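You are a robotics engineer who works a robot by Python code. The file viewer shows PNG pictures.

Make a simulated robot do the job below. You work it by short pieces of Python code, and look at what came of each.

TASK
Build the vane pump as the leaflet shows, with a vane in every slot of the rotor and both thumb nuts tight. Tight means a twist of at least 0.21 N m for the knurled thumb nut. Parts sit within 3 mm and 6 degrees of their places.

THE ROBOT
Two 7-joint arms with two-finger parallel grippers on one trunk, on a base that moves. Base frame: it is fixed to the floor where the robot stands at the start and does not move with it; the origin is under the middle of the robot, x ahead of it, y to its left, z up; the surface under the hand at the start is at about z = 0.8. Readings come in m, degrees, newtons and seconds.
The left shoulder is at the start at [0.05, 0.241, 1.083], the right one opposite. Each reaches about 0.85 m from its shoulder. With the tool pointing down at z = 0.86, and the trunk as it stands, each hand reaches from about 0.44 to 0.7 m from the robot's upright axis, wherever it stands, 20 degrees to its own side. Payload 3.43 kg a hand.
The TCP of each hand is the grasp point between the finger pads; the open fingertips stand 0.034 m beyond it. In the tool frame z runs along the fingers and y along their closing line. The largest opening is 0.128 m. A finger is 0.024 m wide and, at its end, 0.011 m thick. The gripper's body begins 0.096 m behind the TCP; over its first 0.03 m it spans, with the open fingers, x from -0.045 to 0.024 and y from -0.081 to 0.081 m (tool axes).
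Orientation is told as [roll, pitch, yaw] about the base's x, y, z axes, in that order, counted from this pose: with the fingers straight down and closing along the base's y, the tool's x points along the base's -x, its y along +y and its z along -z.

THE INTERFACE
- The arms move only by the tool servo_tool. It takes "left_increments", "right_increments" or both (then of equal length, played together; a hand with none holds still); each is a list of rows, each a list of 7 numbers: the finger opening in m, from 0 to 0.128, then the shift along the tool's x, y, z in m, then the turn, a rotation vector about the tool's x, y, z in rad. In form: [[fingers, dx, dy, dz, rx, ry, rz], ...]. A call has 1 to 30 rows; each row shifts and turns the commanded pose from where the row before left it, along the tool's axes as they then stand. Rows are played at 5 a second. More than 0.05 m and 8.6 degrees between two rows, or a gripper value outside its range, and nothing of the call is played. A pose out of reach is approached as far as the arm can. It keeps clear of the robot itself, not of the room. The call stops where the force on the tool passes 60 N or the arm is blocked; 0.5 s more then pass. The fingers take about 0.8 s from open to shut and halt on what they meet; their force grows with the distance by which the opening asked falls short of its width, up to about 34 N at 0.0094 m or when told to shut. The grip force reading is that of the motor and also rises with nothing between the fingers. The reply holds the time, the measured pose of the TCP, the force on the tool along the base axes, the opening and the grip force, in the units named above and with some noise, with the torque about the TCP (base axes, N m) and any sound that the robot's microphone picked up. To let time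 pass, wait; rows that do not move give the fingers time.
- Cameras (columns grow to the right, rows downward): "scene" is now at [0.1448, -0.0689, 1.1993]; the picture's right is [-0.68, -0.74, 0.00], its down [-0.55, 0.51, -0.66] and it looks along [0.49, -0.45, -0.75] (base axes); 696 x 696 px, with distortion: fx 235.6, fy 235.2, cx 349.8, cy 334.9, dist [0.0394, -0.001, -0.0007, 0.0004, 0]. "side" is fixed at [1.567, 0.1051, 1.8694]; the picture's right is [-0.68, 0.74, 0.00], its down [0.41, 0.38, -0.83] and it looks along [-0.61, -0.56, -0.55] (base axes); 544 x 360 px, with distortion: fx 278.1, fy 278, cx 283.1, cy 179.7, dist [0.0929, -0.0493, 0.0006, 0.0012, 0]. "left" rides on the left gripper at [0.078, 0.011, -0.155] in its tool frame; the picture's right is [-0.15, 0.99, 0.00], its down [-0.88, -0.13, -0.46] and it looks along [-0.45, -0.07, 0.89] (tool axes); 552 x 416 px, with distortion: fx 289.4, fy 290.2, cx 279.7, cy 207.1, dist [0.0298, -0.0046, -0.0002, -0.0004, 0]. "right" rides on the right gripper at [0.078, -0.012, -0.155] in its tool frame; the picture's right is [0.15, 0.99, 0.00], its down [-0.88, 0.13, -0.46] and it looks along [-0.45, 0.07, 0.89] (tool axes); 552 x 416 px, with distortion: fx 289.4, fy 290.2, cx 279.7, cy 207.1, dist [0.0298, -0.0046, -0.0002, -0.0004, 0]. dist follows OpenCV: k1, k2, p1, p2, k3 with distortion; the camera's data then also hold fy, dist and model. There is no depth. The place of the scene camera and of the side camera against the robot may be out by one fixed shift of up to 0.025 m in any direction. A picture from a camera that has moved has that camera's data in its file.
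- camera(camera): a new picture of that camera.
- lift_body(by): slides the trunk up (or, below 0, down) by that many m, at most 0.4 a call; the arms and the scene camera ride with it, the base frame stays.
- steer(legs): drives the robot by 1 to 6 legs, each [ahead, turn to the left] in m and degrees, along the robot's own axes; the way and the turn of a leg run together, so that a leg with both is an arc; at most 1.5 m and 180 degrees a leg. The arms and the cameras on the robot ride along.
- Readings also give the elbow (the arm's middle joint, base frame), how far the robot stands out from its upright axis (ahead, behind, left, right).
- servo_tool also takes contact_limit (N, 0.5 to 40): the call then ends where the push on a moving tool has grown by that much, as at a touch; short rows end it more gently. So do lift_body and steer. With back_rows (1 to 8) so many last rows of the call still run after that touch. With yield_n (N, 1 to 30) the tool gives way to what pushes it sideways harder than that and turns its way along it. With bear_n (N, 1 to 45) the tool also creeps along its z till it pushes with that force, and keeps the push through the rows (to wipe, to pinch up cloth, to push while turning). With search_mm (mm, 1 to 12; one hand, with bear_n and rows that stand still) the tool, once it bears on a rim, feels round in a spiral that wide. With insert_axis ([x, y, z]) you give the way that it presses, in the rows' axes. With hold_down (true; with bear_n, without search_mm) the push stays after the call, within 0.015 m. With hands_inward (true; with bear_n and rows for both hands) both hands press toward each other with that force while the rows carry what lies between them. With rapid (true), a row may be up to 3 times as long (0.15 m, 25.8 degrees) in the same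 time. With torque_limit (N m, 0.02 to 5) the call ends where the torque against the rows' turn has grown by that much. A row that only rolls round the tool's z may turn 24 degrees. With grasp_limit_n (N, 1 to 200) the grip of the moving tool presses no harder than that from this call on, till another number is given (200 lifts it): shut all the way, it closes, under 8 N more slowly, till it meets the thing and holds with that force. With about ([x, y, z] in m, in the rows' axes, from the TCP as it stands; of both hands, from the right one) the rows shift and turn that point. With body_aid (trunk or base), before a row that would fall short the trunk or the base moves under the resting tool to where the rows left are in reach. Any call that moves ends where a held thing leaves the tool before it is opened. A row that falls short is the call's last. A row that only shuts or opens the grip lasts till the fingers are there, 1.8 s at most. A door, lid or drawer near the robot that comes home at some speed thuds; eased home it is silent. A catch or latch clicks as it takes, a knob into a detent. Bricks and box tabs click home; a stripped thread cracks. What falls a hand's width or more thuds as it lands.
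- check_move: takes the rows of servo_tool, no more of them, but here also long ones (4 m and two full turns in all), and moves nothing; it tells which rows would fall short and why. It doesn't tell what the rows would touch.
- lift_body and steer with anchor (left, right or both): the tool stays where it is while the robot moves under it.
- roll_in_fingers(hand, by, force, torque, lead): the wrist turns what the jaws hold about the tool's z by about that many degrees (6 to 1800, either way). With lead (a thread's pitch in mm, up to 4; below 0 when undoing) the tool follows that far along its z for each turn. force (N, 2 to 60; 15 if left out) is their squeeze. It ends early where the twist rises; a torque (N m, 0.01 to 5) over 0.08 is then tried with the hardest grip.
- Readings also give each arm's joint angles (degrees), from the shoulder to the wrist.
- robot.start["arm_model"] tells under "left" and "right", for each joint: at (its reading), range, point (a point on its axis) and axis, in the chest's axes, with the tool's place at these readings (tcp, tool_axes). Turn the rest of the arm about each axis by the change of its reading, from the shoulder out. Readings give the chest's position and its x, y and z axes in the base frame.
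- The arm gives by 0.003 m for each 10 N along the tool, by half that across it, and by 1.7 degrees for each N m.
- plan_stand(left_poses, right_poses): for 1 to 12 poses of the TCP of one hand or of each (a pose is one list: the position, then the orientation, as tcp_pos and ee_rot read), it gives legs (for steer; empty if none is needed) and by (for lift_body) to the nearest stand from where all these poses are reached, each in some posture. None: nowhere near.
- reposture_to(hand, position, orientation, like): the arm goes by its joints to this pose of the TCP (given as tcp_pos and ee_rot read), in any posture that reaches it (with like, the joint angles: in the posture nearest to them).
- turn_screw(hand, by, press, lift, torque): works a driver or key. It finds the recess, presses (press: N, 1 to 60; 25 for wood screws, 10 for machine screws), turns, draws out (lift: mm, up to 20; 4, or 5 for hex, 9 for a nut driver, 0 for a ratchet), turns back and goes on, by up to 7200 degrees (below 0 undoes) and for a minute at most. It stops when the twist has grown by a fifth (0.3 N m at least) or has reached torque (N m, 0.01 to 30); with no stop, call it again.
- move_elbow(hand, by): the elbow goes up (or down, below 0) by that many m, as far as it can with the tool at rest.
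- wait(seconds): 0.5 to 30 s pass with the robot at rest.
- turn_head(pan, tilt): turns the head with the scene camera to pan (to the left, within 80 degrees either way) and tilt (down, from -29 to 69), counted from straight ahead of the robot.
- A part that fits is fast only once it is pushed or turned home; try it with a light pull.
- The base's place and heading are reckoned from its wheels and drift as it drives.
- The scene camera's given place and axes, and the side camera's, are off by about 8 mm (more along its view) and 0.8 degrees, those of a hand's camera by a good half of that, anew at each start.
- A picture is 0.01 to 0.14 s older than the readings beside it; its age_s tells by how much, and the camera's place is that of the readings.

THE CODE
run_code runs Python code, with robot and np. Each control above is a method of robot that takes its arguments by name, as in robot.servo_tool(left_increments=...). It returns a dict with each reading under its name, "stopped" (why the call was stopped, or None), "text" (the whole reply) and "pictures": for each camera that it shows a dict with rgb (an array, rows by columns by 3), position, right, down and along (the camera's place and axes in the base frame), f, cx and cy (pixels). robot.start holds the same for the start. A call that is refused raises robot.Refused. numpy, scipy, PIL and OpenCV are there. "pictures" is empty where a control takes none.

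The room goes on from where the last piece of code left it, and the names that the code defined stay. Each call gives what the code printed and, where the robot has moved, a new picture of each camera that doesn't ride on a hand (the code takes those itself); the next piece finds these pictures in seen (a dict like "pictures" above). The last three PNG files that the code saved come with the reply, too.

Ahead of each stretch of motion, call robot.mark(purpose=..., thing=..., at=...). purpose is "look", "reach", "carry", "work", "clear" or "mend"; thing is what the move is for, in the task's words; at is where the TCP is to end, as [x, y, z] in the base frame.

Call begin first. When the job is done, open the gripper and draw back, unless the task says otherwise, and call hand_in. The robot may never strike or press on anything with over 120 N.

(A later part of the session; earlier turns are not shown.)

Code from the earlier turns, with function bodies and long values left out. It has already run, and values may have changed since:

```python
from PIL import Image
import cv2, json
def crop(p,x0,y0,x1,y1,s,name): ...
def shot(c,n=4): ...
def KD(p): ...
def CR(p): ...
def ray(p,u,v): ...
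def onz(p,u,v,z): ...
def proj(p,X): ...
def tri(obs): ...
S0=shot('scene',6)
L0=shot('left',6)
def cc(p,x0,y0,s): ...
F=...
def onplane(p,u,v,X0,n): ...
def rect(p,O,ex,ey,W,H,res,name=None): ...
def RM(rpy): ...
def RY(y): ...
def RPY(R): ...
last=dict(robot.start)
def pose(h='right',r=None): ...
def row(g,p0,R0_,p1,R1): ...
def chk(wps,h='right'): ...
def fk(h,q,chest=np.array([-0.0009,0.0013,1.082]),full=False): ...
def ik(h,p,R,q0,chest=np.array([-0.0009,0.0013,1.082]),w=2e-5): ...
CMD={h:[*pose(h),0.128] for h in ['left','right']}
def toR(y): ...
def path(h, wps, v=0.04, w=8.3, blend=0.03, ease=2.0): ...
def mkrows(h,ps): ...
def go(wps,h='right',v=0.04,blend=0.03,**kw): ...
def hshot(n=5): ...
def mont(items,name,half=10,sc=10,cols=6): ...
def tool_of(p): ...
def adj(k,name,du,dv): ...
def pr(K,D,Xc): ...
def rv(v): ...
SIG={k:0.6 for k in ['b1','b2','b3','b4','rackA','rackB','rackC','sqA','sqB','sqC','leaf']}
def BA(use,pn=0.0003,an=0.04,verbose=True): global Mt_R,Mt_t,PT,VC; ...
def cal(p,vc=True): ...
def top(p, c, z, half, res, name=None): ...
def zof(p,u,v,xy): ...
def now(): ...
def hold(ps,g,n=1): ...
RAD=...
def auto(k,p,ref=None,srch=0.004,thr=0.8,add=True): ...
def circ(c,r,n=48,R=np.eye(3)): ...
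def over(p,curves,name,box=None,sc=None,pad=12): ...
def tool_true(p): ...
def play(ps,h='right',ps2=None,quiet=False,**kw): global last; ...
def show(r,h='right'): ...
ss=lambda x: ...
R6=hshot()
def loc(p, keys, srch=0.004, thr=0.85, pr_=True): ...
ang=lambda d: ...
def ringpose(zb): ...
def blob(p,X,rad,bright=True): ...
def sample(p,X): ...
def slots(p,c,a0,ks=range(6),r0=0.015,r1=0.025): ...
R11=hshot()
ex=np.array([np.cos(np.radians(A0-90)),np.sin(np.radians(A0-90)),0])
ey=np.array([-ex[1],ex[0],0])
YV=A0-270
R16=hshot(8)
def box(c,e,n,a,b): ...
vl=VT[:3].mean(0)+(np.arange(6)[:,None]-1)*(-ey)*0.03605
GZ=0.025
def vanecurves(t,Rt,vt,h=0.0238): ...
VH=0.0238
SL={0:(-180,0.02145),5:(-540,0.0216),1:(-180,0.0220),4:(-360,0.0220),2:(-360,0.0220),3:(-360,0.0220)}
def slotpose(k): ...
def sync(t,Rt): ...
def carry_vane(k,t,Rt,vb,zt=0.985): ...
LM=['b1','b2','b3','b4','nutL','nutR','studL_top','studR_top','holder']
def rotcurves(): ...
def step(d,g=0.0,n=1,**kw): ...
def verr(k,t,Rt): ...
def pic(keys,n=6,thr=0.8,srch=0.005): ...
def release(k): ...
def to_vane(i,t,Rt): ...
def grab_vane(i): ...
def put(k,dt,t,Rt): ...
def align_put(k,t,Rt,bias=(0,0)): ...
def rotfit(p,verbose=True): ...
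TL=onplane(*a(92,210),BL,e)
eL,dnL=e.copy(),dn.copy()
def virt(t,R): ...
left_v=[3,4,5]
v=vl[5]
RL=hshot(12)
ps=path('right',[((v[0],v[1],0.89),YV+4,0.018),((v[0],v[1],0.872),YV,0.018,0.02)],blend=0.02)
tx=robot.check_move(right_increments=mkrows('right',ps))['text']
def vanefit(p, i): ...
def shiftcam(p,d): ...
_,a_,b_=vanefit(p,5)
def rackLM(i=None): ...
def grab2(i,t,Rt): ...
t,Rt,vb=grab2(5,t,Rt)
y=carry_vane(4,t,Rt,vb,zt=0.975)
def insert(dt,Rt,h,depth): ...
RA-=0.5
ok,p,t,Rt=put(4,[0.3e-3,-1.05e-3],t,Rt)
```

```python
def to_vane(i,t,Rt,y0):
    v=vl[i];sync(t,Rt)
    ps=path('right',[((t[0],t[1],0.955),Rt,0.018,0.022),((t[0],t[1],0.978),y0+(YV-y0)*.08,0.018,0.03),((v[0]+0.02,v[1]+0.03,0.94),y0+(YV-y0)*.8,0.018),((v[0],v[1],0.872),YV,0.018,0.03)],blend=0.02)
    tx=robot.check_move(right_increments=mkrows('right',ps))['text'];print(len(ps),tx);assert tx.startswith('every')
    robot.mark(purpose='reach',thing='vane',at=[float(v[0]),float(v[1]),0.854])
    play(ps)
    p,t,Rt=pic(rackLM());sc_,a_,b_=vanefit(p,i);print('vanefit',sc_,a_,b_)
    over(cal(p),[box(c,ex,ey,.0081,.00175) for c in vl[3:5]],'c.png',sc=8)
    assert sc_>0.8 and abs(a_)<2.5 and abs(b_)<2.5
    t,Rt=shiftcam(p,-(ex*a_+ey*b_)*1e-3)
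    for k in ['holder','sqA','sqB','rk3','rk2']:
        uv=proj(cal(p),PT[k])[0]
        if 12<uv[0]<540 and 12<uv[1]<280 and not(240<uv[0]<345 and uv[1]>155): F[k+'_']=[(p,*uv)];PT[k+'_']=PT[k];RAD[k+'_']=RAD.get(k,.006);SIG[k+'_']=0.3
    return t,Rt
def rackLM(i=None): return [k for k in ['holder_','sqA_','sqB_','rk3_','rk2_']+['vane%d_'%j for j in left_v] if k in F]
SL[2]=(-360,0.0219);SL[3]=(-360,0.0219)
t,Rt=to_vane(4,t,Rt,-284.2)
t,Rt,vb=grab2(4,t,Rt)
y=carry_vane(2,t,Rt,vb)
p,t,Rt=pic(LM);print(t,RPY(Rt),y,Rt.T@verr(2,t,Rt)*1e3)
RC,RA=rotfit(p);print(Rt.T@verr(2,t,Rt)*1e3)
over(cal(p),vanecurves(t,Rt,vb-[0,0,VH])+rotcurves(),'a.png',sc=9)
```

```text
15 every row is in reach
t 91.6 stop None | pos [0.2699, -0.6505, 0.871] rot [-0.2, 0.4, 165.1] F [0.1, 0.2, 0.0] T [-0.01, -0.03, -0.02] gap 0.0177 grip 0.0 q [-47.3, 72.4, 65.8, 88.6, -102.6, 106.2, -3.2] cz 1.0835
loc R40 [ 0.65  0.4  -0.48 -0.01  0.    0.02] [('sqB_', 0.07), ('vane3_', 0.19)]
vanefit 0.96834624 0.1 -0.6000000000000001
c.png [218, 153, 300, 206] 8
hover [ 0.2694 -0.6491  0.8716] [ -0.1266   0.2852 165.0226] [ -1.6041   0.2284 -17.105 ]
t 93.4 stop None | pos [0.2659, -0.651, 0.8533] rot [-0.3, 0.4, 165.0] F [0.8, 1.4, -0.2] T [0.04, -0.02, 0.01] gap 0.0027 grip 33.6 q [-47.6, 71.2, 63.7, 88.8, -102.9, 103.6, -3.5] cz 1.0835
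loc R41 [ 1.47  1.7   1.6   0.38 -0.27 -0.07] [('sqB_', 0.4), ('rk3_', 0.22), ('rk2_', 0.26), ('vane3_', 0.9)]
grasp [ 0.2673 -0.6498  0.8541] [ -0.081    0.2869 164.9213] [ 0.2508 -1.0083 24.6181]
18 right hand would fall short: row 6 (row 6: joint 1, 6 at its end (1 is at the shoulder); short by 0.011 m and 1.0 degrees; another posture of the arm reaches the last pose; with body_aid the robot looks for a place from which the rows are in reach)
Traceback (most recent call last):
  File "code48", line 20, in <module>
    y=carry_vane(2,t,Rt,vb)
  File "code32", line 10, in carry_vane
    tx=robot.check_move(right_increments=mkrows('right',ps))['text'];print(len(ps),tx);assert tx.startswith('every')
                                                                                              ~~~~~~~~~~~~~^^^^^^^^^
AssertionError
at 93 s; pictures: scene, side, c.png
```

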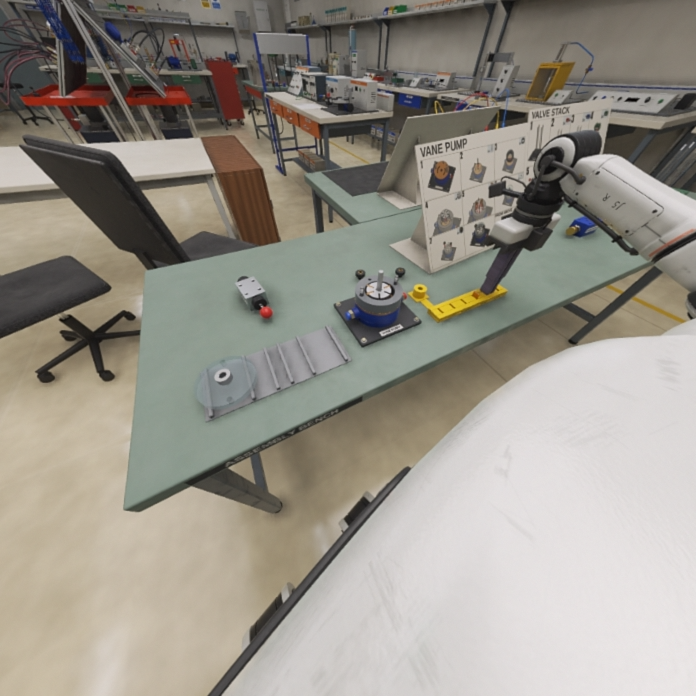

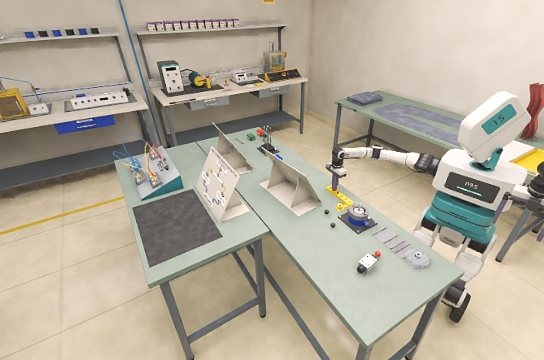

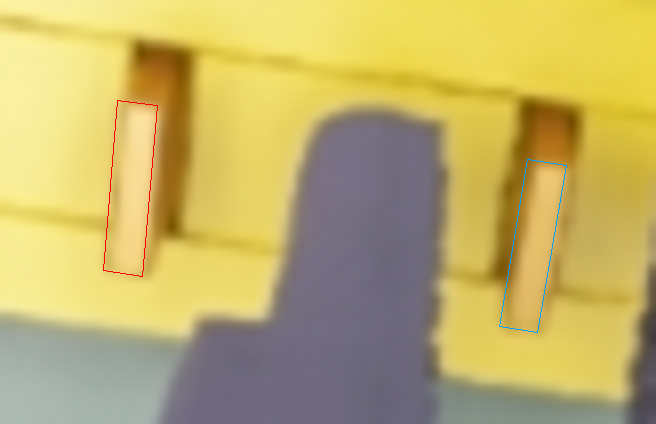

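```python
def carry_vane(k,t,Rt,vb,zt=0.978):
    c,y,e=slotpose(k);tg=c+[0,0,0.004]-RY(y)@vb;sync(t,Rt);u=(t-tg)[:2];u/=np.linalg.norm(u)
    ps=path('right',[(t+[0,0,0.028],Rt,0,0.014),((*(tg[:2]+u*0.08),zt),YV+(y-YV)*0.8,0,0.035),((tg[0],tg[1],zt),y,0,0.03),(tg,y,0,0.018)],blend=0.016)
    tx=robot.check_move(right_increments=mkrows('right',ps))['text'];print(len(ps),tx);assert tx.startswith('every')
    robot.mark(purpose='carry',thing='vane',at=[float(tg[0]),float(tg[1]),float(tg[2]-0.017)])
    r=play(ps);now();return y
y=carry_vane(2,t,Rt,vb)
p,t,Rt=pic(LM);print(t,RPY(Rt),y,Rt.T@verr(2,t,Rt)*1e3)
RC,RA=rotfit(p);print(Rt.T@verr(2,t,Rt)*1e3)
over(cal(p),vanecurves(t,Rt,vb-[0,0,VH])+rotcurves(),'a.png',sc=9)
```

```text
16 every row is in reach
t 96.9 stop None | pos [0.394, -0.385, 0.931] rot [0.2, -0.2, 136.2] F [-0.4, 0.7, -0.2] T [-0.02, -0.01, -0.03] gap 0.0027 grip 34.1 q [-46.2, 106.6, 54.7, 110.1, -76.6, 92.9, 77.2] cz 1.0835
  tool [ 0.3918 -0.384   0.9311] [  0.3   -0.15 136.09] minus cmd mm [-1.55 -0.81  0.45] deg [-0.11  0.31  0.05]
loc R42 [ 1.71  0.31 -0.28 -0.29 -0.06  0.16] [('b1', 0.23), ('b2', 0.37), ('b3', 0.15), ('b4', 0.63), ('studL_top', 0.06), ('studR_top', 0.36), ('holder', 0.29)]
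[ 0.3936 -0.3837  0.9308] [  0.3072  -0.1346 136.0981] -223.95619009215358 [-0.344  -0.528   4.1645]
rotfit n 155 [ 0.24  0.07  0.17 -0.25  0.19] sd [0.02 0.03 0.08 0.02 0.02] rms 0.15
[-0.224  -0.6778  4.1634]
a.png [239, 95, 337, 214] 9
at 97 s; pictures: scene, side, a.png
```

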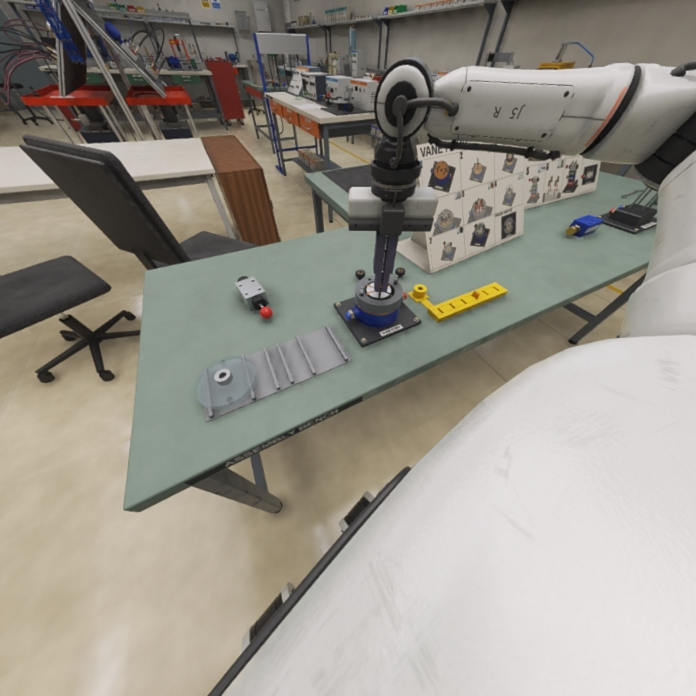

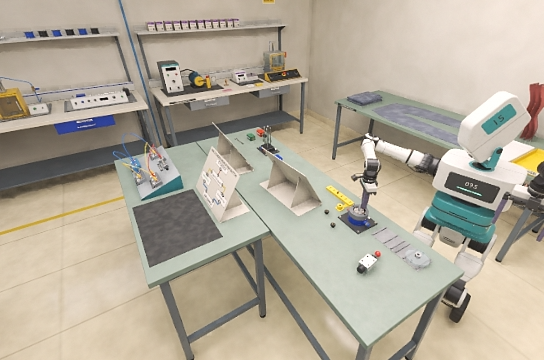

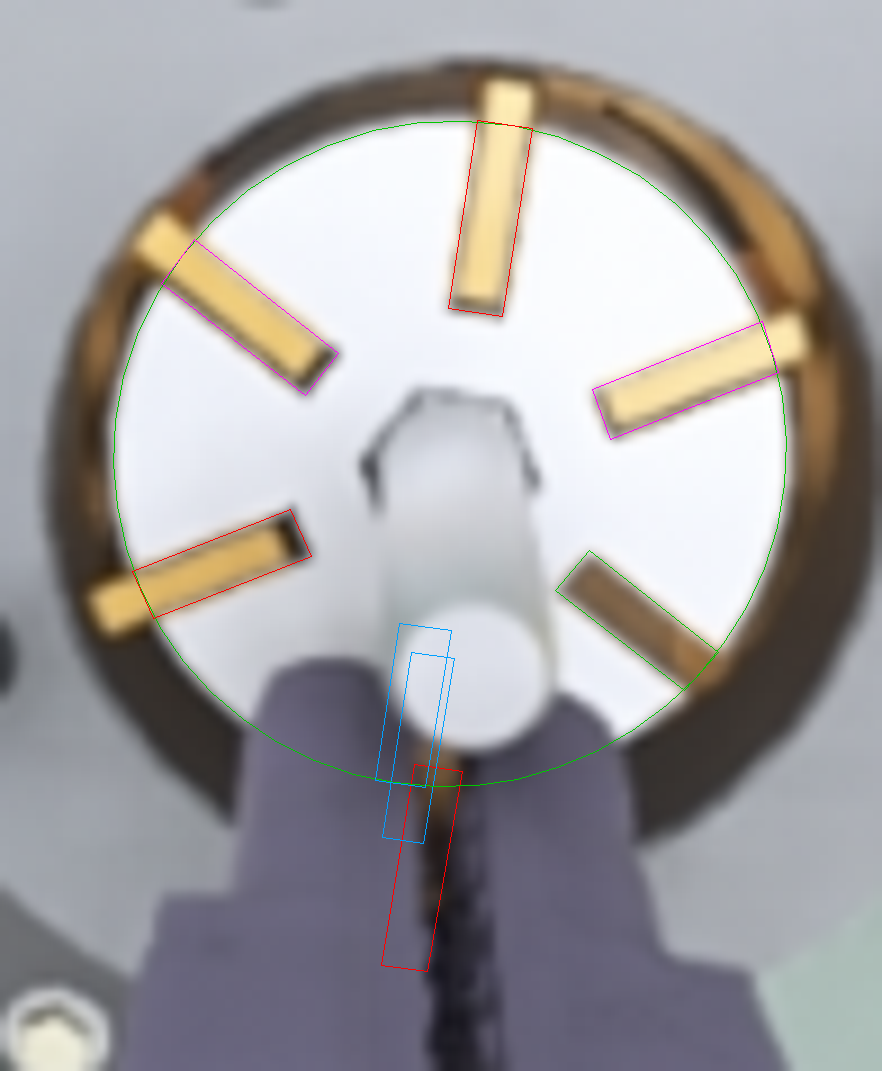

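```python
ok,p,t,Rt=put(2,[-0.45e-3,-0.6e-3],t,Rt)
```

```text
t 98.8 stop None | pos [0.3926, -0.3832, 0.9141] rot [0.2, -0.2, 136.2] F [-0.1, 0.0, -0.6] T [-0.02, -0.02, 0.0] gap 0.0027 grip 33.9 q [-47.5, 106.3, 53.3, 111.1, -78.0, 90.4, 77.5] cz 1.0835
loc R43 [ 1.25  1.3  -0.98 -0.29 -0.    0.25] [('b1', 0.37), ('b2', 0.48), ('b3', 0.26), ('studL_top', 0.11), ('studR_top', 0.44), ('holder', 0.37)]
[ 0.3933 -0.3825  0.9137] [  0.268   -0.1677 136.1007] [  0.7819   0.1555 -12.9006]
b.png [238, 98, 343, 214] 7
t 99.6 stop None | pos [0.3925, -0.3832, 0.914] rot [0.2, -0.1, 136.2] F [-0.1, -0.5, 0.5] T [-0.02, -0.02, 0.0] gap 0.0178 grip 0.0 q [-47.5, 106.3, 53.3, 111.1, -78.1, 90.4, 77.6] cz 1.0835
{'left_mean force': [0.0, 0.19, 0.0], 'right_mean force': [0.18, -0.14, 0.04]}
loc R44 [ 1.24  1.4  -1.01 -0.23 -0.03  0.27] [('b2', 0.47), ('b3', 0.25), ('studL_top', 0.14), ('studR_top', 0.44), ('holder', 0.41)]
a.png [238, 98, 343, 206] 8
at 100 s; pictures: scene, side, b.png, a.png
```

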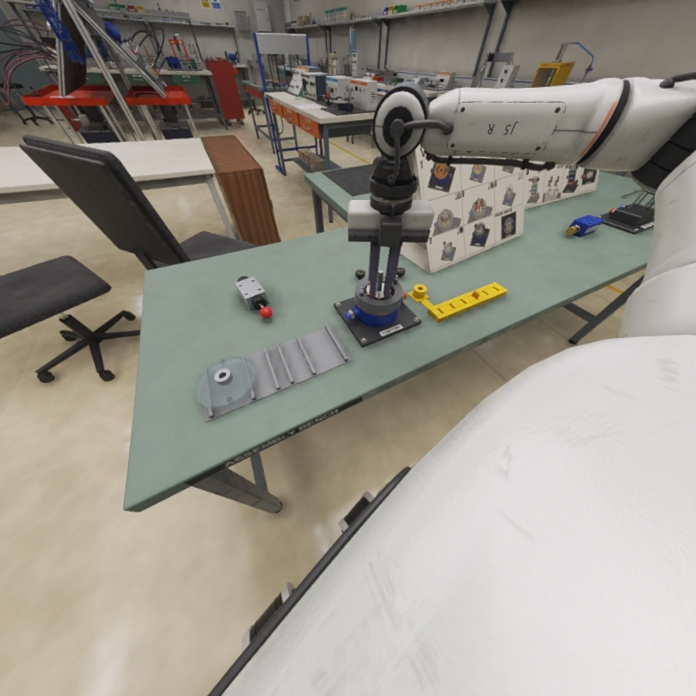

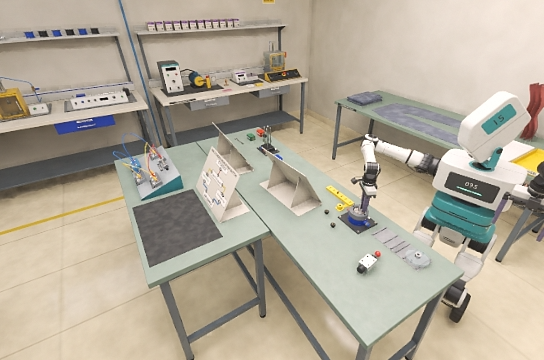

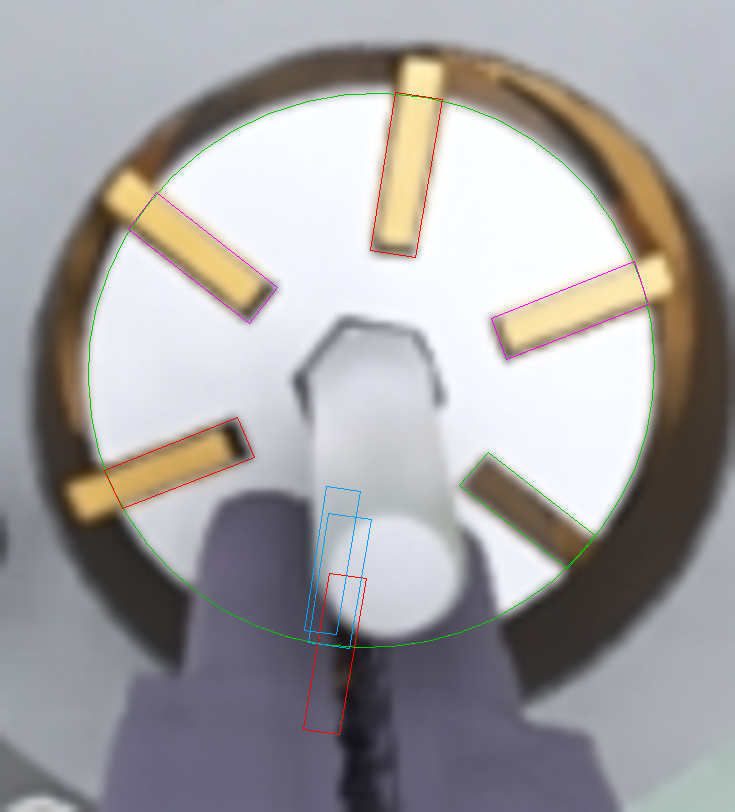

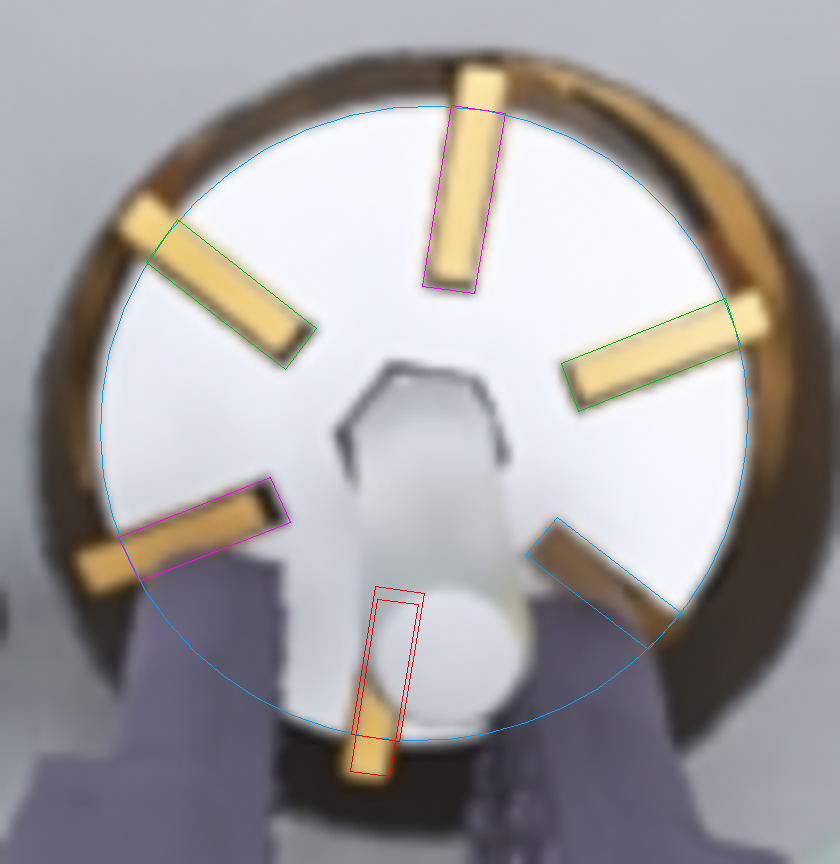

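```python
t,Rt=to_vane(3,t,Rt,-223.9)
t,Rt,vb=grab2(3,t,Rt)
y=carry_vane(3,t,Rt,vb)
p,t,Rt=pic(LM);print(t,RPY(Rt),y,Rt.T@verr(3,t,Rt)*1e3)
RC,RA=rotfit(p);print(Rt.T@verr(3,t,Rt)*1e3)
over(cal(p),vanecurves(t,Rt,vb-[0,0,VH])+rotcurves(),'a.png',sc=9)
```

```text
13 every row is in reach
t 102.7 stop None | pos [0.2794, -0.617, 0.8693] rot [-0.1, 0.1, 164.5] F [0.7, 0.3, 0.2] T [0.02, -0.01, -0.02] gap 0.0178 grip 0.0 q [-42.7, 71.3, 61.7, 95.4, -102.5, 108.1, 3.9] cz 1.0834
loc R45 [ 0.24  0.88  0.06  0.14 -0.02 -0.07] [('sqB_', 0.23), ('rk3_', 0.27), ('rk2_', 0.1)]
vanefit 0.92417765 0.0 0.1
c.png [267, 159, 349, 211] 8
hover [ 0.2779 -0.6155  0.8708] [ -0.0111   0.0889 164.3973] [ -0.474    1.3907 -16.3421]
t 104.3 stop None | pos [0.2771, -0.6151, 0.8552] rot [0.0, 0.1, 164.4] F [-0.7, -2.7, 0.9] T [-0.07, 0.0, 0.01] gap 0.0027 grip 33.7 q [-43.1, 70.3, 59.8, 96.4, -103.2, 106.0, 4.4] cz 1.0834
loc R46 [ 0.6   0.08  0.56  0.09 -0.03 -0.09] [('holder_', 0.99), ('sqB_', 0.29), ('rk3_', 0.42), ('rk2_', 0.14)]
grasp [ 0.2776 -0.6132  0.8554] [  0.2083   0.1508 164.4051] [ 0.0629  0.8008 25.9049]
15 every row is in reach
t 107.6 stop None | pos [0.3878, -0.4046, 0.9317] rot [-0.2, 0.5, -163.5] F [-0.1, -0.3, -0.2] T [-0.01, -0.04, -0.05] gap 0.0027 grip 34.5 q [-47.1, 102.6, 57.3, 109.8, -78.5, 95.4, 13.9] cz 1.0839
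  tool [ 0.3869 -0.4043  0.932 ] [  -0.14    0.39 -163.57] minus cmd mm [-1.59  0.22  0.14] deg [ 0.25 -0.33  0.22]
loc R47 [ 0.38  0.41 -0.08 -0.22  0.01 -0.25] [('b1', 0.17), ('b4', 0.25), ('nutR', 0.16), ('studL_top', 0.14), ('studR_top', 0.16), ('holder', 0.22)]
[ 0.3873 -0.4039  0.932 ] [  -0.1306    0.3836 -163.5866] -163.78731507472145 [0.6177 1.0701 4.0678]
rotfit n 154 [ 0.05  0.08 -0.44 -0.38  0.21] sd [0.02 0.02 0.06 0.02 0.02] rms 0.12
[0.685  0.8382 4.0688]
a.png [242, 94, 340, 213] 9
at 108 s; pictures: scene, side, c.png, a.png
```

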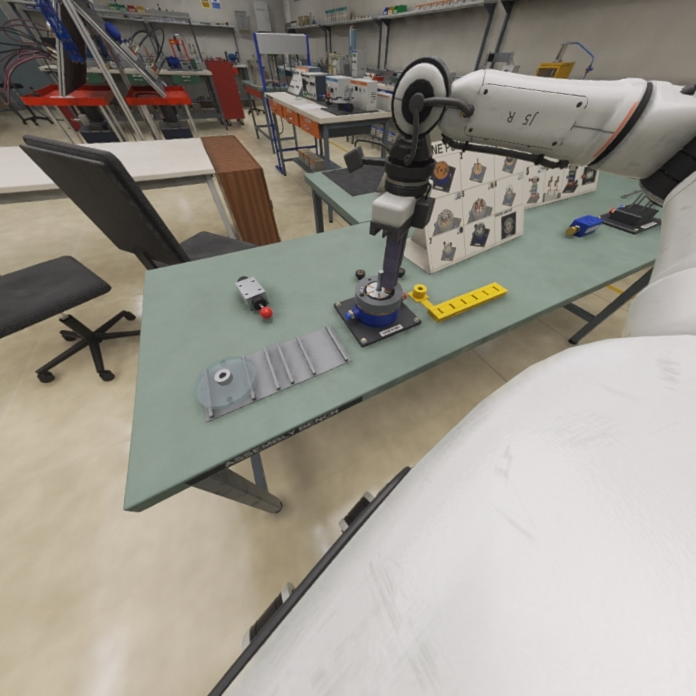

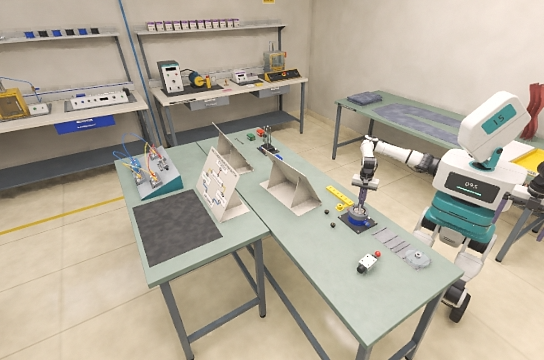

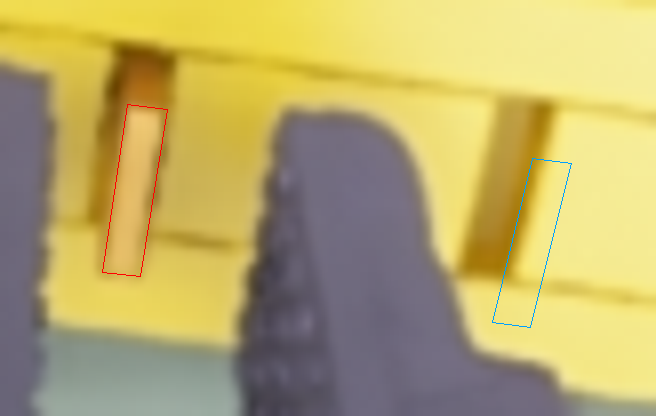

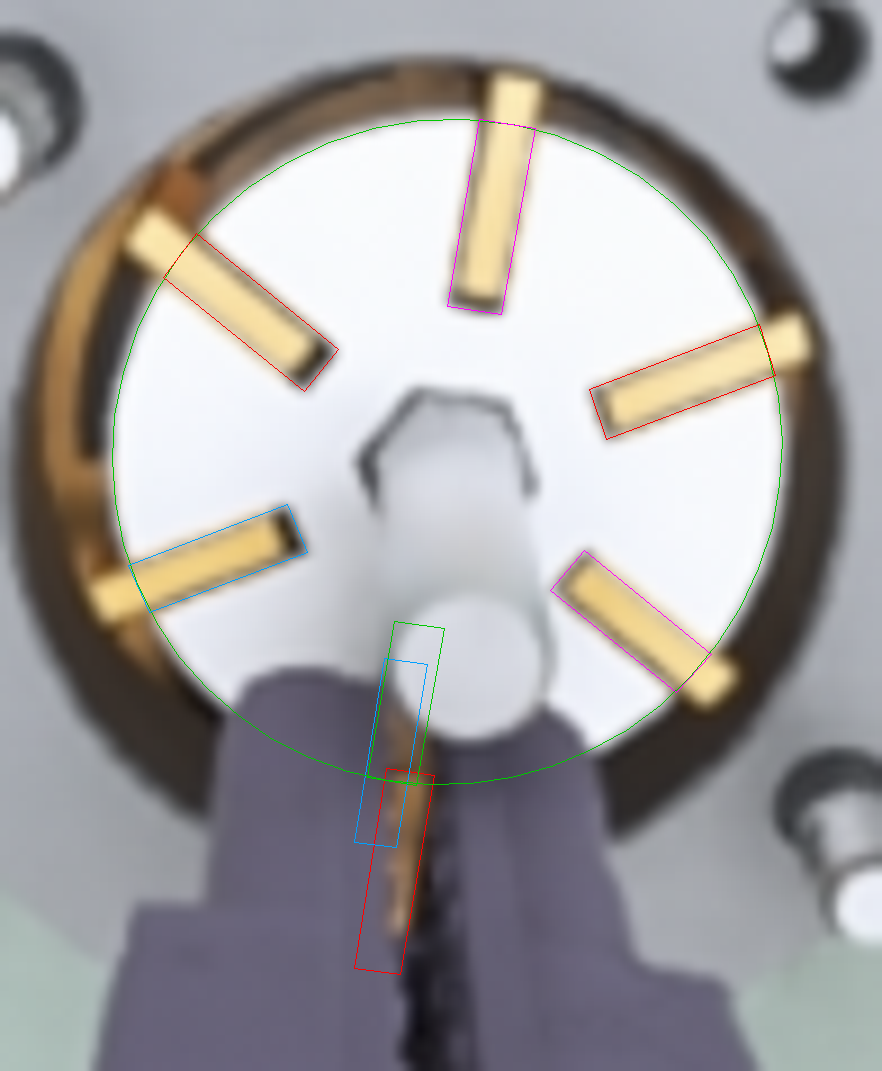

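```python
ok,p,t,Rt=put(3,[0.55e-3,0.75e-3],t,Rt)
# the cover, from earlier pictures
cv_=PT['cover']
ims=[top(cal(q),cv_,0.8195,0.06,0.00018) for q in [R11,L0]]+[top(cal(q),cv_,0.8195,0.06,0.00018) for q in [R6,S0]]
Image.fromarray(np.vstack([np.hstack(ims[:2]),np.hstack(ims[2:])])).save('c.png');print(cv_)
```

```text
t 109.5 stop None | pos [0.3869, -0.406, 0.9142] rot [-0.2, 0.5, -163.5] F [0.0, 0.1, -0.9] T [0.03, -0.05, -0.02] gap 0.0027 grip 34.1 q [-48.3, 101.9, 55.6, 110.6, -80.1, 93.0, 13.8] cz 1.0839
loc R48 [ 1.22  0.26 -0.2  -0.44 -0.12 -0.29] [('b1', 0.35), ('b4', 0.21), ('nutR', 0.23), ('studL_top', 0.15), ('studR_top', 0.35), ('holder', 0.21)]
[ 0.387  -0.4052  0.9143] [  -0.1945    0.4008 -163.5955] [  1.4422  -0.3568 -13.5816]
b.png [238, 97, 342, 213] 7
t 110.3 stop None | pos [0.3871, -0.4057, 0.9143] rot [-0.2, 0.5, -163.5] F [-0.3, -0.7, 0.4] T [-0.02, 0.02, 0.03] gap 0.0178 grip 0.0 q [-48.3, 101.9, 55.6, 110.5, -80.1, 93.0, 13.8] cz 1.0839
{'left_mean force': [-0.32, 0.04, -0.13], 'right_mean force': [0.01, 0.07, -0.09]}
loc R49 [ 1.3   0.4  -0.11 -0.43 -0.12 -0.29] [('b1', 0.36), ('b4', 0.22), ('nutR', 0.21), ('studL_top', 0.17), ('studR_top', 0.34), ('holder', 0.18)]
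a.png [238, 98, 343, 205] 8
[ 0.4621 -0.0553  0.8378]
at 110 s; pictures: scene, side, b.png, a.png, c.png
```

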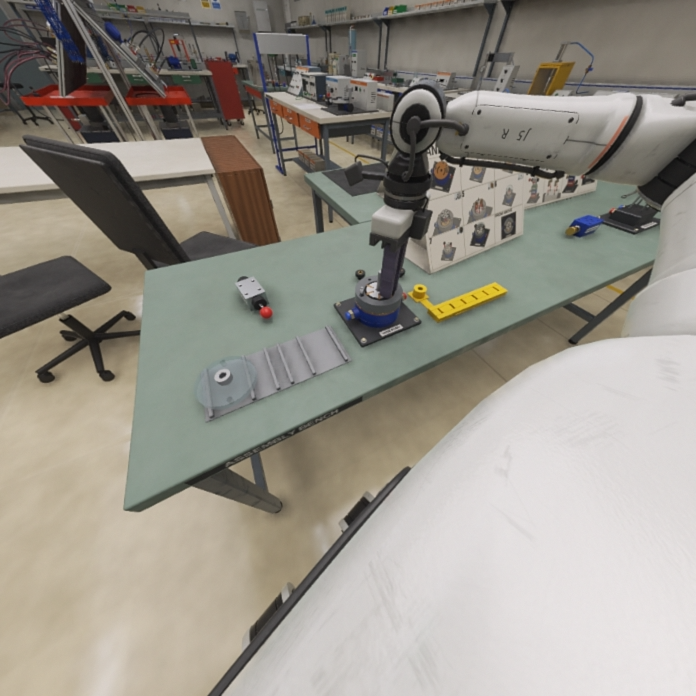

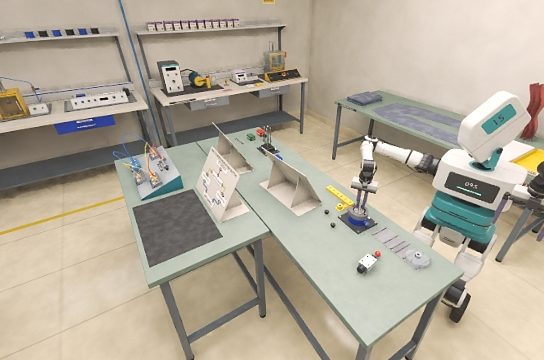

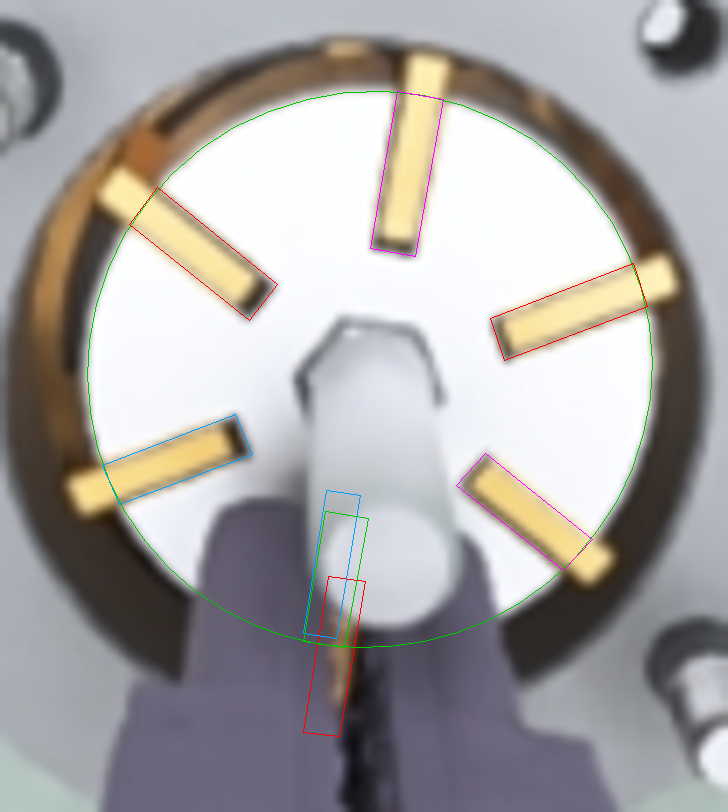

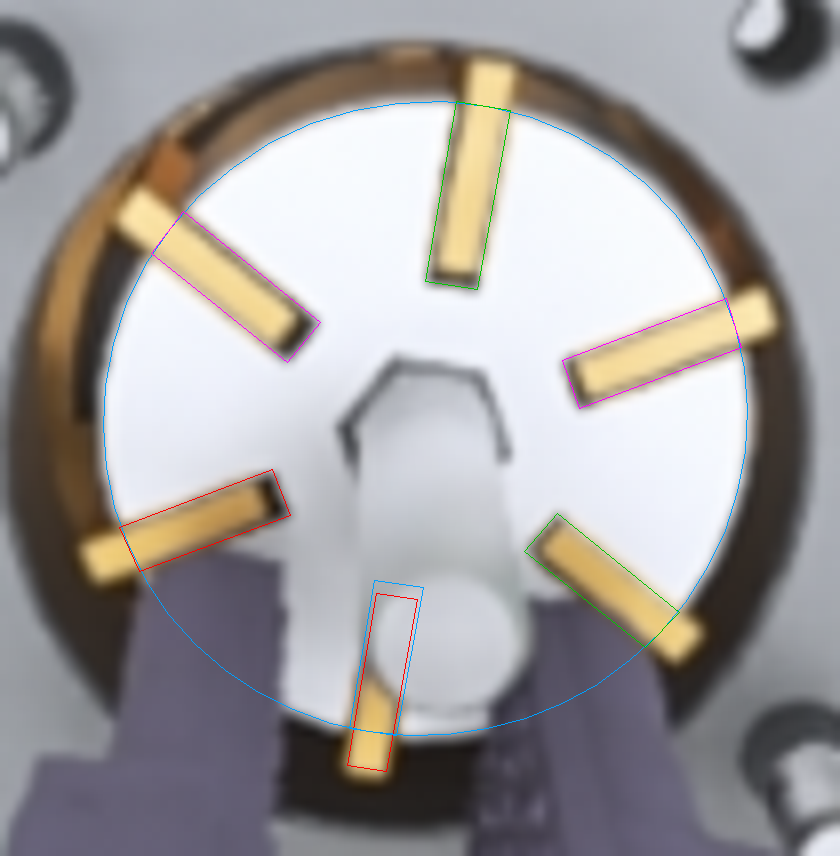

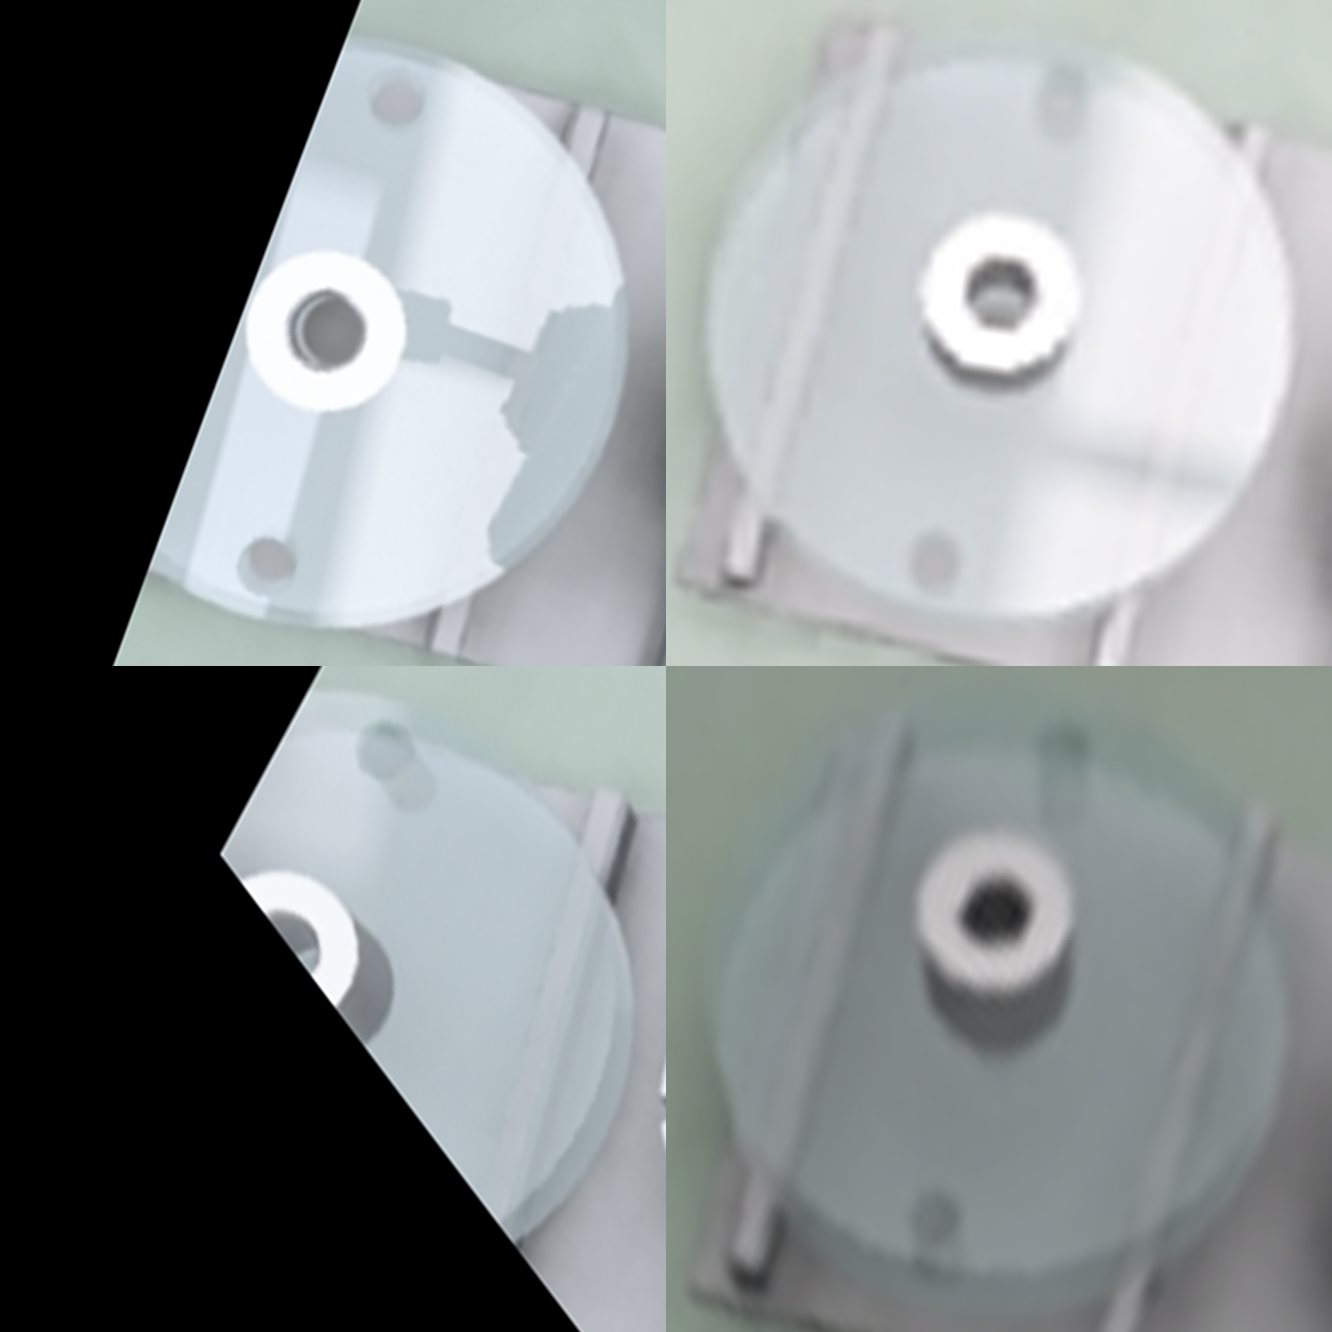

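```python
q0=np.array(last['right_joint angles']);ch=np.array(last['chest position'])
for S_,Y in [((0.387,-0.405,0.99),-163.5)]:
  qs,e_=ik('right',np.array(S_),RY(Y),q0,ch);print(qs.round(),e_)
  for zt in [0.92,0.97,1.0]:
    for like in [(100,20,-100,100,-80,90,40),(120,20,-120,100,-80,80,40),(140,25,-135,100,-70,70,40)]:
        qe,e_=ik('right',np.r_[cv_[:2],zt],RY(-150),np.array(like,float),ch)
        tr=[fk('right',qs+(qe-qs)*u,ch,True) for u in np.linspace(0,1,11)]
        print(zt,qe.round(),round(e_,4),'minz',min(x[0][2] for x in tr).round(3),'tilt',max(np.degrees(np.arccos(-x[1][2,2])) for x in tr).round(),'mid',tr[5][0],'elbow',tr[-1][2][3])
```

```text
[-42. 106.  60. 105. -74. 103.  13.] 1.6229484551806017e-06
code53:9: RuntimeWarning: invalid value encountered in arccos
  print(zt,qe.round(),round(e_,4),'minz',min(x[0][2] for x in tr).round(3),'tilt',max(np.degrees(np.arccos(-x[1][2,2])) for x in tr).round(),'mid',tr[5][0],'elbow',tr[-1][2][3])
0.92 [104.  20. -95.  90. -77.  90.  39.] 0.0 minz 0.867 tilt nan mid [ 0.4177 -0.3131  0.8673] elbow [ 0.3388 -0.3295  1.1526]
0.92 [ 115.   18. -110.   90.  -66.   79.   36.] 0.0 minz 0.881 tilt nan mid [ 0.4276 -0.2705  0.8809] elbow [ 0.3247 -0.3183  1.2046]
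0.92 [ 124.   14. -122.   90.  -55.   70.   31.] 0.0 minz 0.89 tilt nan mid [ 0.431  -0.2274  0.8952] elbow [ 0.3083 -0.2976  1.2456]
0.97 [108.  20. -92.  87. -73.  95.  38.] 0.0 minz 0.889 tilt nan mid [ 0.4206 -0.3163  0.8889] elbow [ 0.3337 -0.3254  1.1756]
0.97 [ 119.   18. -107.   87.  -62.   85.   34.] 0.0 minz 0.9 tilt nan mid [ 0.4293 -0.2767  0.9021] elbow [ 0.3154 -0.3171  1.2247]
0.97 [ 128.   14. -120.   87.  -51.   76.   29.] 0.0 minz 0.906 tilt nan mid [ 0.4319 -0.2361  0.9155] elbow [ 0.2956 -0.2988  1.2639]
1.0 [111.  19. -90.  85. -71.  98.  37.] 0.0 minz 0.9 tilt nan mid [ 0.4226 -0.3189  0.9004] elbow [ 0.3302 -0.3214  1.1891]
1.0 [ 121.   17. -105.   85.  -60.   88.   33.] 0.0 minz 0.909 tilt nan mid [ 0.4304 -0.2811  0.9133] elbow [ 0.3099 -0.3146  1.2359]
1.0 [ 130.   14. -118.   85.  -49.   80.   27.] 0.0 minz 0.914 tilt nan mid [ 0.4326 -0.242   0.9259] elbow [ 0.2884 -0.2978  1.2736]
at 110 s; pictures: none, as the robot has not moved
```

```python
for S_ in [(0.387,-0.405,1.03),(0.36,-0.38,1.03)]:
  qs,e_=ik('right',np.array(S_),RY(-160),q0,ch);print(S_,qs.round(),e_)
  for E_ in [(0.39,-0.33,1.03),(0.41,-0.25,1.03),(0.462,-0.055,1.03)]:
    for like in [(130,50,-120,100,-80,90,20),(160,50,-145,100,-60,80,20)]:
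        qe,e_=ik('right',np.array(E_),RY(-150),np.array(like,float),ch)
        tr=[fk('right',qs+(qe-qs)*u,ch,True) for u in np.linspace(0,1,21)];i=np.argmin([x[0][2] for x in tr])
        print('  ',E_,qe.round(),round(e_,4),'low',tr[i][0],'tilt',max(np.degrees(np.arccos(min(1,-x[1][2,2]))) for x in tr).round(),'elbow',tr[-1][2][3])
sync(t,Rt)
def chk2(wps):
    p,R,_=CMD['right'];rows=[]
    for q,y in wps: rows.append(row(0.05,p,R,np.array(q,float),toR(y)));p,R=np.array(q,float),toR(y)
    return robot.check_move(right_increments=rows)
o=chk2([((0.387,-0.405,1.03),-160)]);print(o['text'])
o=chk2([((0.387,-0.405,0.98),-160),((0.462,-0.055,0.92),-150),((0.462,-0.055,0.86),-150)]);print({k:v for k,v in o.items() if k!='pictures'})
```

```text
(0.387, -0.405, 1.03) [-39. 109.  62. 101. -71. 107.   9.] 2.6722080099208245e-06
   (0.39, -0.33, 1.03) [ 138.   63. -115.  107.  -65.  102.   11.] 0.0 low [ 0.3652 -0.3917  0.9736] tilt 21.0 elbow [ 0.1596 -0.5094  1.1944]
   (0.39, -0.33, 1.03) [ 159.   54. -144.  107.  -55.   90.    4.] 0.0 low [ 0.3769 -0.3537  0.9617] tilt 29.0 elbow [ 0.1327 -0.4853  1.2565]
   (0.41, -0.25, 1.03) [ 134.   50. -113.  105.  -61.   96.   20.] 0.0 low [ 0.3798 -0.3644  0.9658] tilt 29.0 elbow [ 0.2066 -0.4678  1.2261]
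   (0.41, -0.25, 1.03) [ 152.   42. -137.  105.  -49.   83.   12.] 0.0 low [ 0.3854 -0.336   0.961 ] tilt 37.0 elbow [ 0.1758 -0.4373  1.2885]
   (0.462, -0.055, 1.03) [ 124.   16. -105.   82.  -57.   91.   31.] 0.0 low [ 0.4178 -0.34    0.9364] tilt 49.0 elbow [ 0.3027 -0.3095  1.2498]
   (0.462, -0.055, 1.03) [ 137.   11. -125.   82.  -40.   80.   22.] 0.0 low [ 0.4108 -0.3302  0.9449] tilt 57.0 elbow [ 0.2671 -0.2812  1.3016]
(0.36, -0.38, 1.03) [-37. 107.  63. 109. -68. 108.  16.] 2.2019724628933687e-06
   (0.39, -0.33, 1.03) [ 138.   63. -115.  107.  -65.  102.   11.] 0.0 low [ 0.3574 -0.3714  0.9787] tilt 21.0 elbow [ 0.1596 -0.5094  1.1944]
   (0.39, -0.33, 1.03) [ 159.   54. -144.  107.  -55.   90.    4.] 0.0 low [ 0.3655 -0.3305  0.9688] tilt 29.0 elbow [ 0.1327 -0.4853  1.2565]
   (0.41, -0.25, 1.03) [ 134.   50. -113.  105.  -61.   96.   20.] 0.0 low [ 0.3694 -0.3418  0.973 ] tilt 29.0 elbow [ 0.2066 -0.4678  1.2261]
   (0.41, -0.25, 1.03) [ 152.   42. -137.  105.  -49.   83.   12.] 0.0 low [ 0.3715 -0.3107  0.9703] tilt 37.0 elbow [ 0.1758 -0.4373  1.2885]
   (0.462, -0.055, 1.03) [ 124.   16. -105.   82.  -57.   91.   31.] 0.0 low [ 0.4073 -0.3152  0.9517] tilt 49.0 elbow [ 0.3027 -0.3095  1.2498]
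   (0.462, -0.055, 1.03) [ 137.   11. -125.   82.  -40.   80.   22.] 0.0 low [ 0.3837 -0.3382  0.9611] tilt 57.0 elbow [ 0.2671 -0.2812  1.3016]
every row is in reach
{'stopped': None, 'text': 'right hand would fall short: row 2, 3 (row 2: joint 1, 2 at its end (1 is at the shoulder); short by 0.081 m and 2.0 degrees; another posture of the arm reaches the last pose; with body_aid the robot looks for a place from which the rows are in reach)', 'right hand would fall short': 'row 2, 3 (row 2: joint 1, 2 at its end (1 is at the shoulder); short by 0.081 m and 2.0 degrees; another posture of the arm reaches the last pose; with body_aid the robot looks for a place from which the rows are in reach)'}
at 110 s; pictures: scene, side
```

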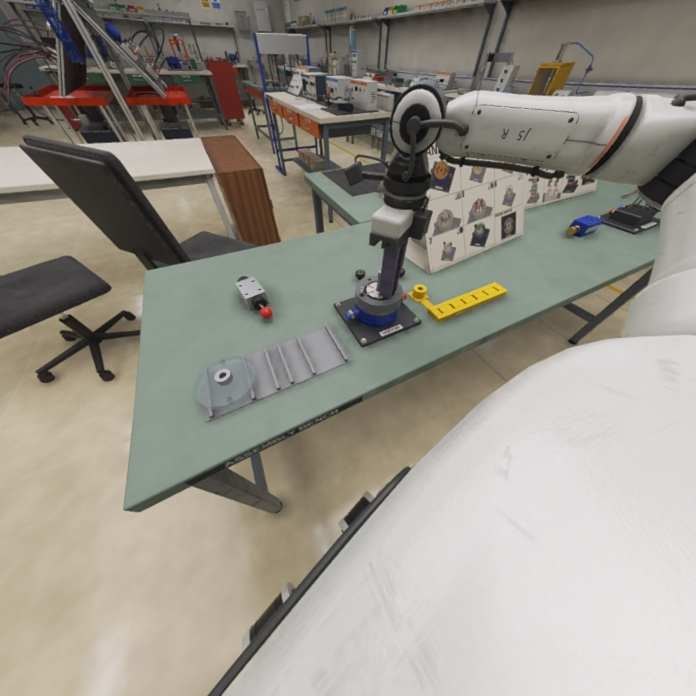

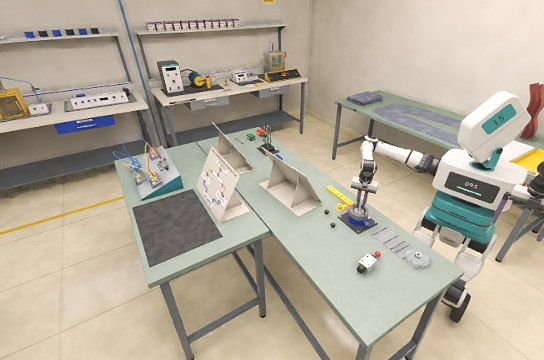

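```python
S_=np.array([0.365,-0.385,1.045]);E_=np.array([0.385,-0.33,1.02])
ps=path('right',[((t[0],t[1],0.965),Rt,0.018,0.025),(S_,-172,0.044,0.035)],blend=0.02)
tx=robot.check_move(right_increments=mkrows('right',ps))['text'];print(len(ps),tx);assert tx.startswith('every')
robot.mark(purpose='reach',thing='cover',at=[float(cv_[0]),float(cv_[1]),0.859])
r=play(ps)
qs=np.array(r['right_joint angles']);ch=np.array(r['chest position'])
qe,e_=ik('right',E_,RY(-185),np.array([130,58,-112,105,-70,100,45.]),ch)
tr=[fk('right',qs+(qe-qs)*u,ch,True) for u in np.linspace(0,1,11)]
print(qe.round(),e_)
for x in tr: print(x[0],x[0]+x[1][:,2]*0.034,x[2][3])
```

```text
7 every row is in reach
t 112.7 stop None | pos [0.3653, -0.3865, 1.0446] rot [-0.2, -0.1, -171.8] F [-0.1, 0.2, -0.3] T [0.01, -0.02, 0.01] gap 0.0452 grip 0.1 q [-33.5, 109.0, 60.4, 105.8, -66.4, 108.9, 25.9] cz 1.0839
[ 134.   65. -111.  109.  -67.  103.   48.] 1.2243761090237888e-06
[ 0.3646 -0.385   1.0449] [ 0.3645 -0.3849  1.0109] [ 0.1221 -0.5284  1.1763]
[ 0.3487 -0.4156  1.0412] [ 0.3492 -0.4144  1.0072] [ 0.0894 -0.5375  1.1673]
[ 0.3368 -0.4325  1.0289] [ 0.3377 -0.429   0.9951] [ 0.0671 -0.5445  1.1477]
[ 0.3324 -0.4342  1.0121] [ 0.3336 -0.428   0.9787] [ 0.058  -0.549   1.1229]
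[ 0.3364 -0.4221  0.996 ] [ 0.3376 -0.4132  0.9632] [ 0.0627 -0.5509  1.0992]
[ 0.3465 -0.3996  0.985 ] [ 0.3472 -0.3889  0.9527] [ 0.0792 -0.5501  1.0823]
[ 0.3588 -0.3722  0.9811] [ 0.3588 -0.3609  0.949 ] [ 0.1033 -0.5468  1.0769]
[ 0.3699 -0.346   0.9837] [ 0.3692 -0.3355  0.9514] [ 0.1292 -0.5411  1.0853]
[ 0.3782 -0.3271  0.9915] [ 0.3771 -0.319   0.9585] [ 0.1508 -0.5335  1.1073]
[ 0.3834 -0.3207  1.0034] [ 0.3825 -0.3163  0.9697] [ 0.1625 -0.5246  1.1406]
[ 0.385 -0.33   1.02 ] [ 0.385 -0.33   0.986] [ 0.1599 -0.5146  1.1807]
at 113 s; pictures: scene, side
```

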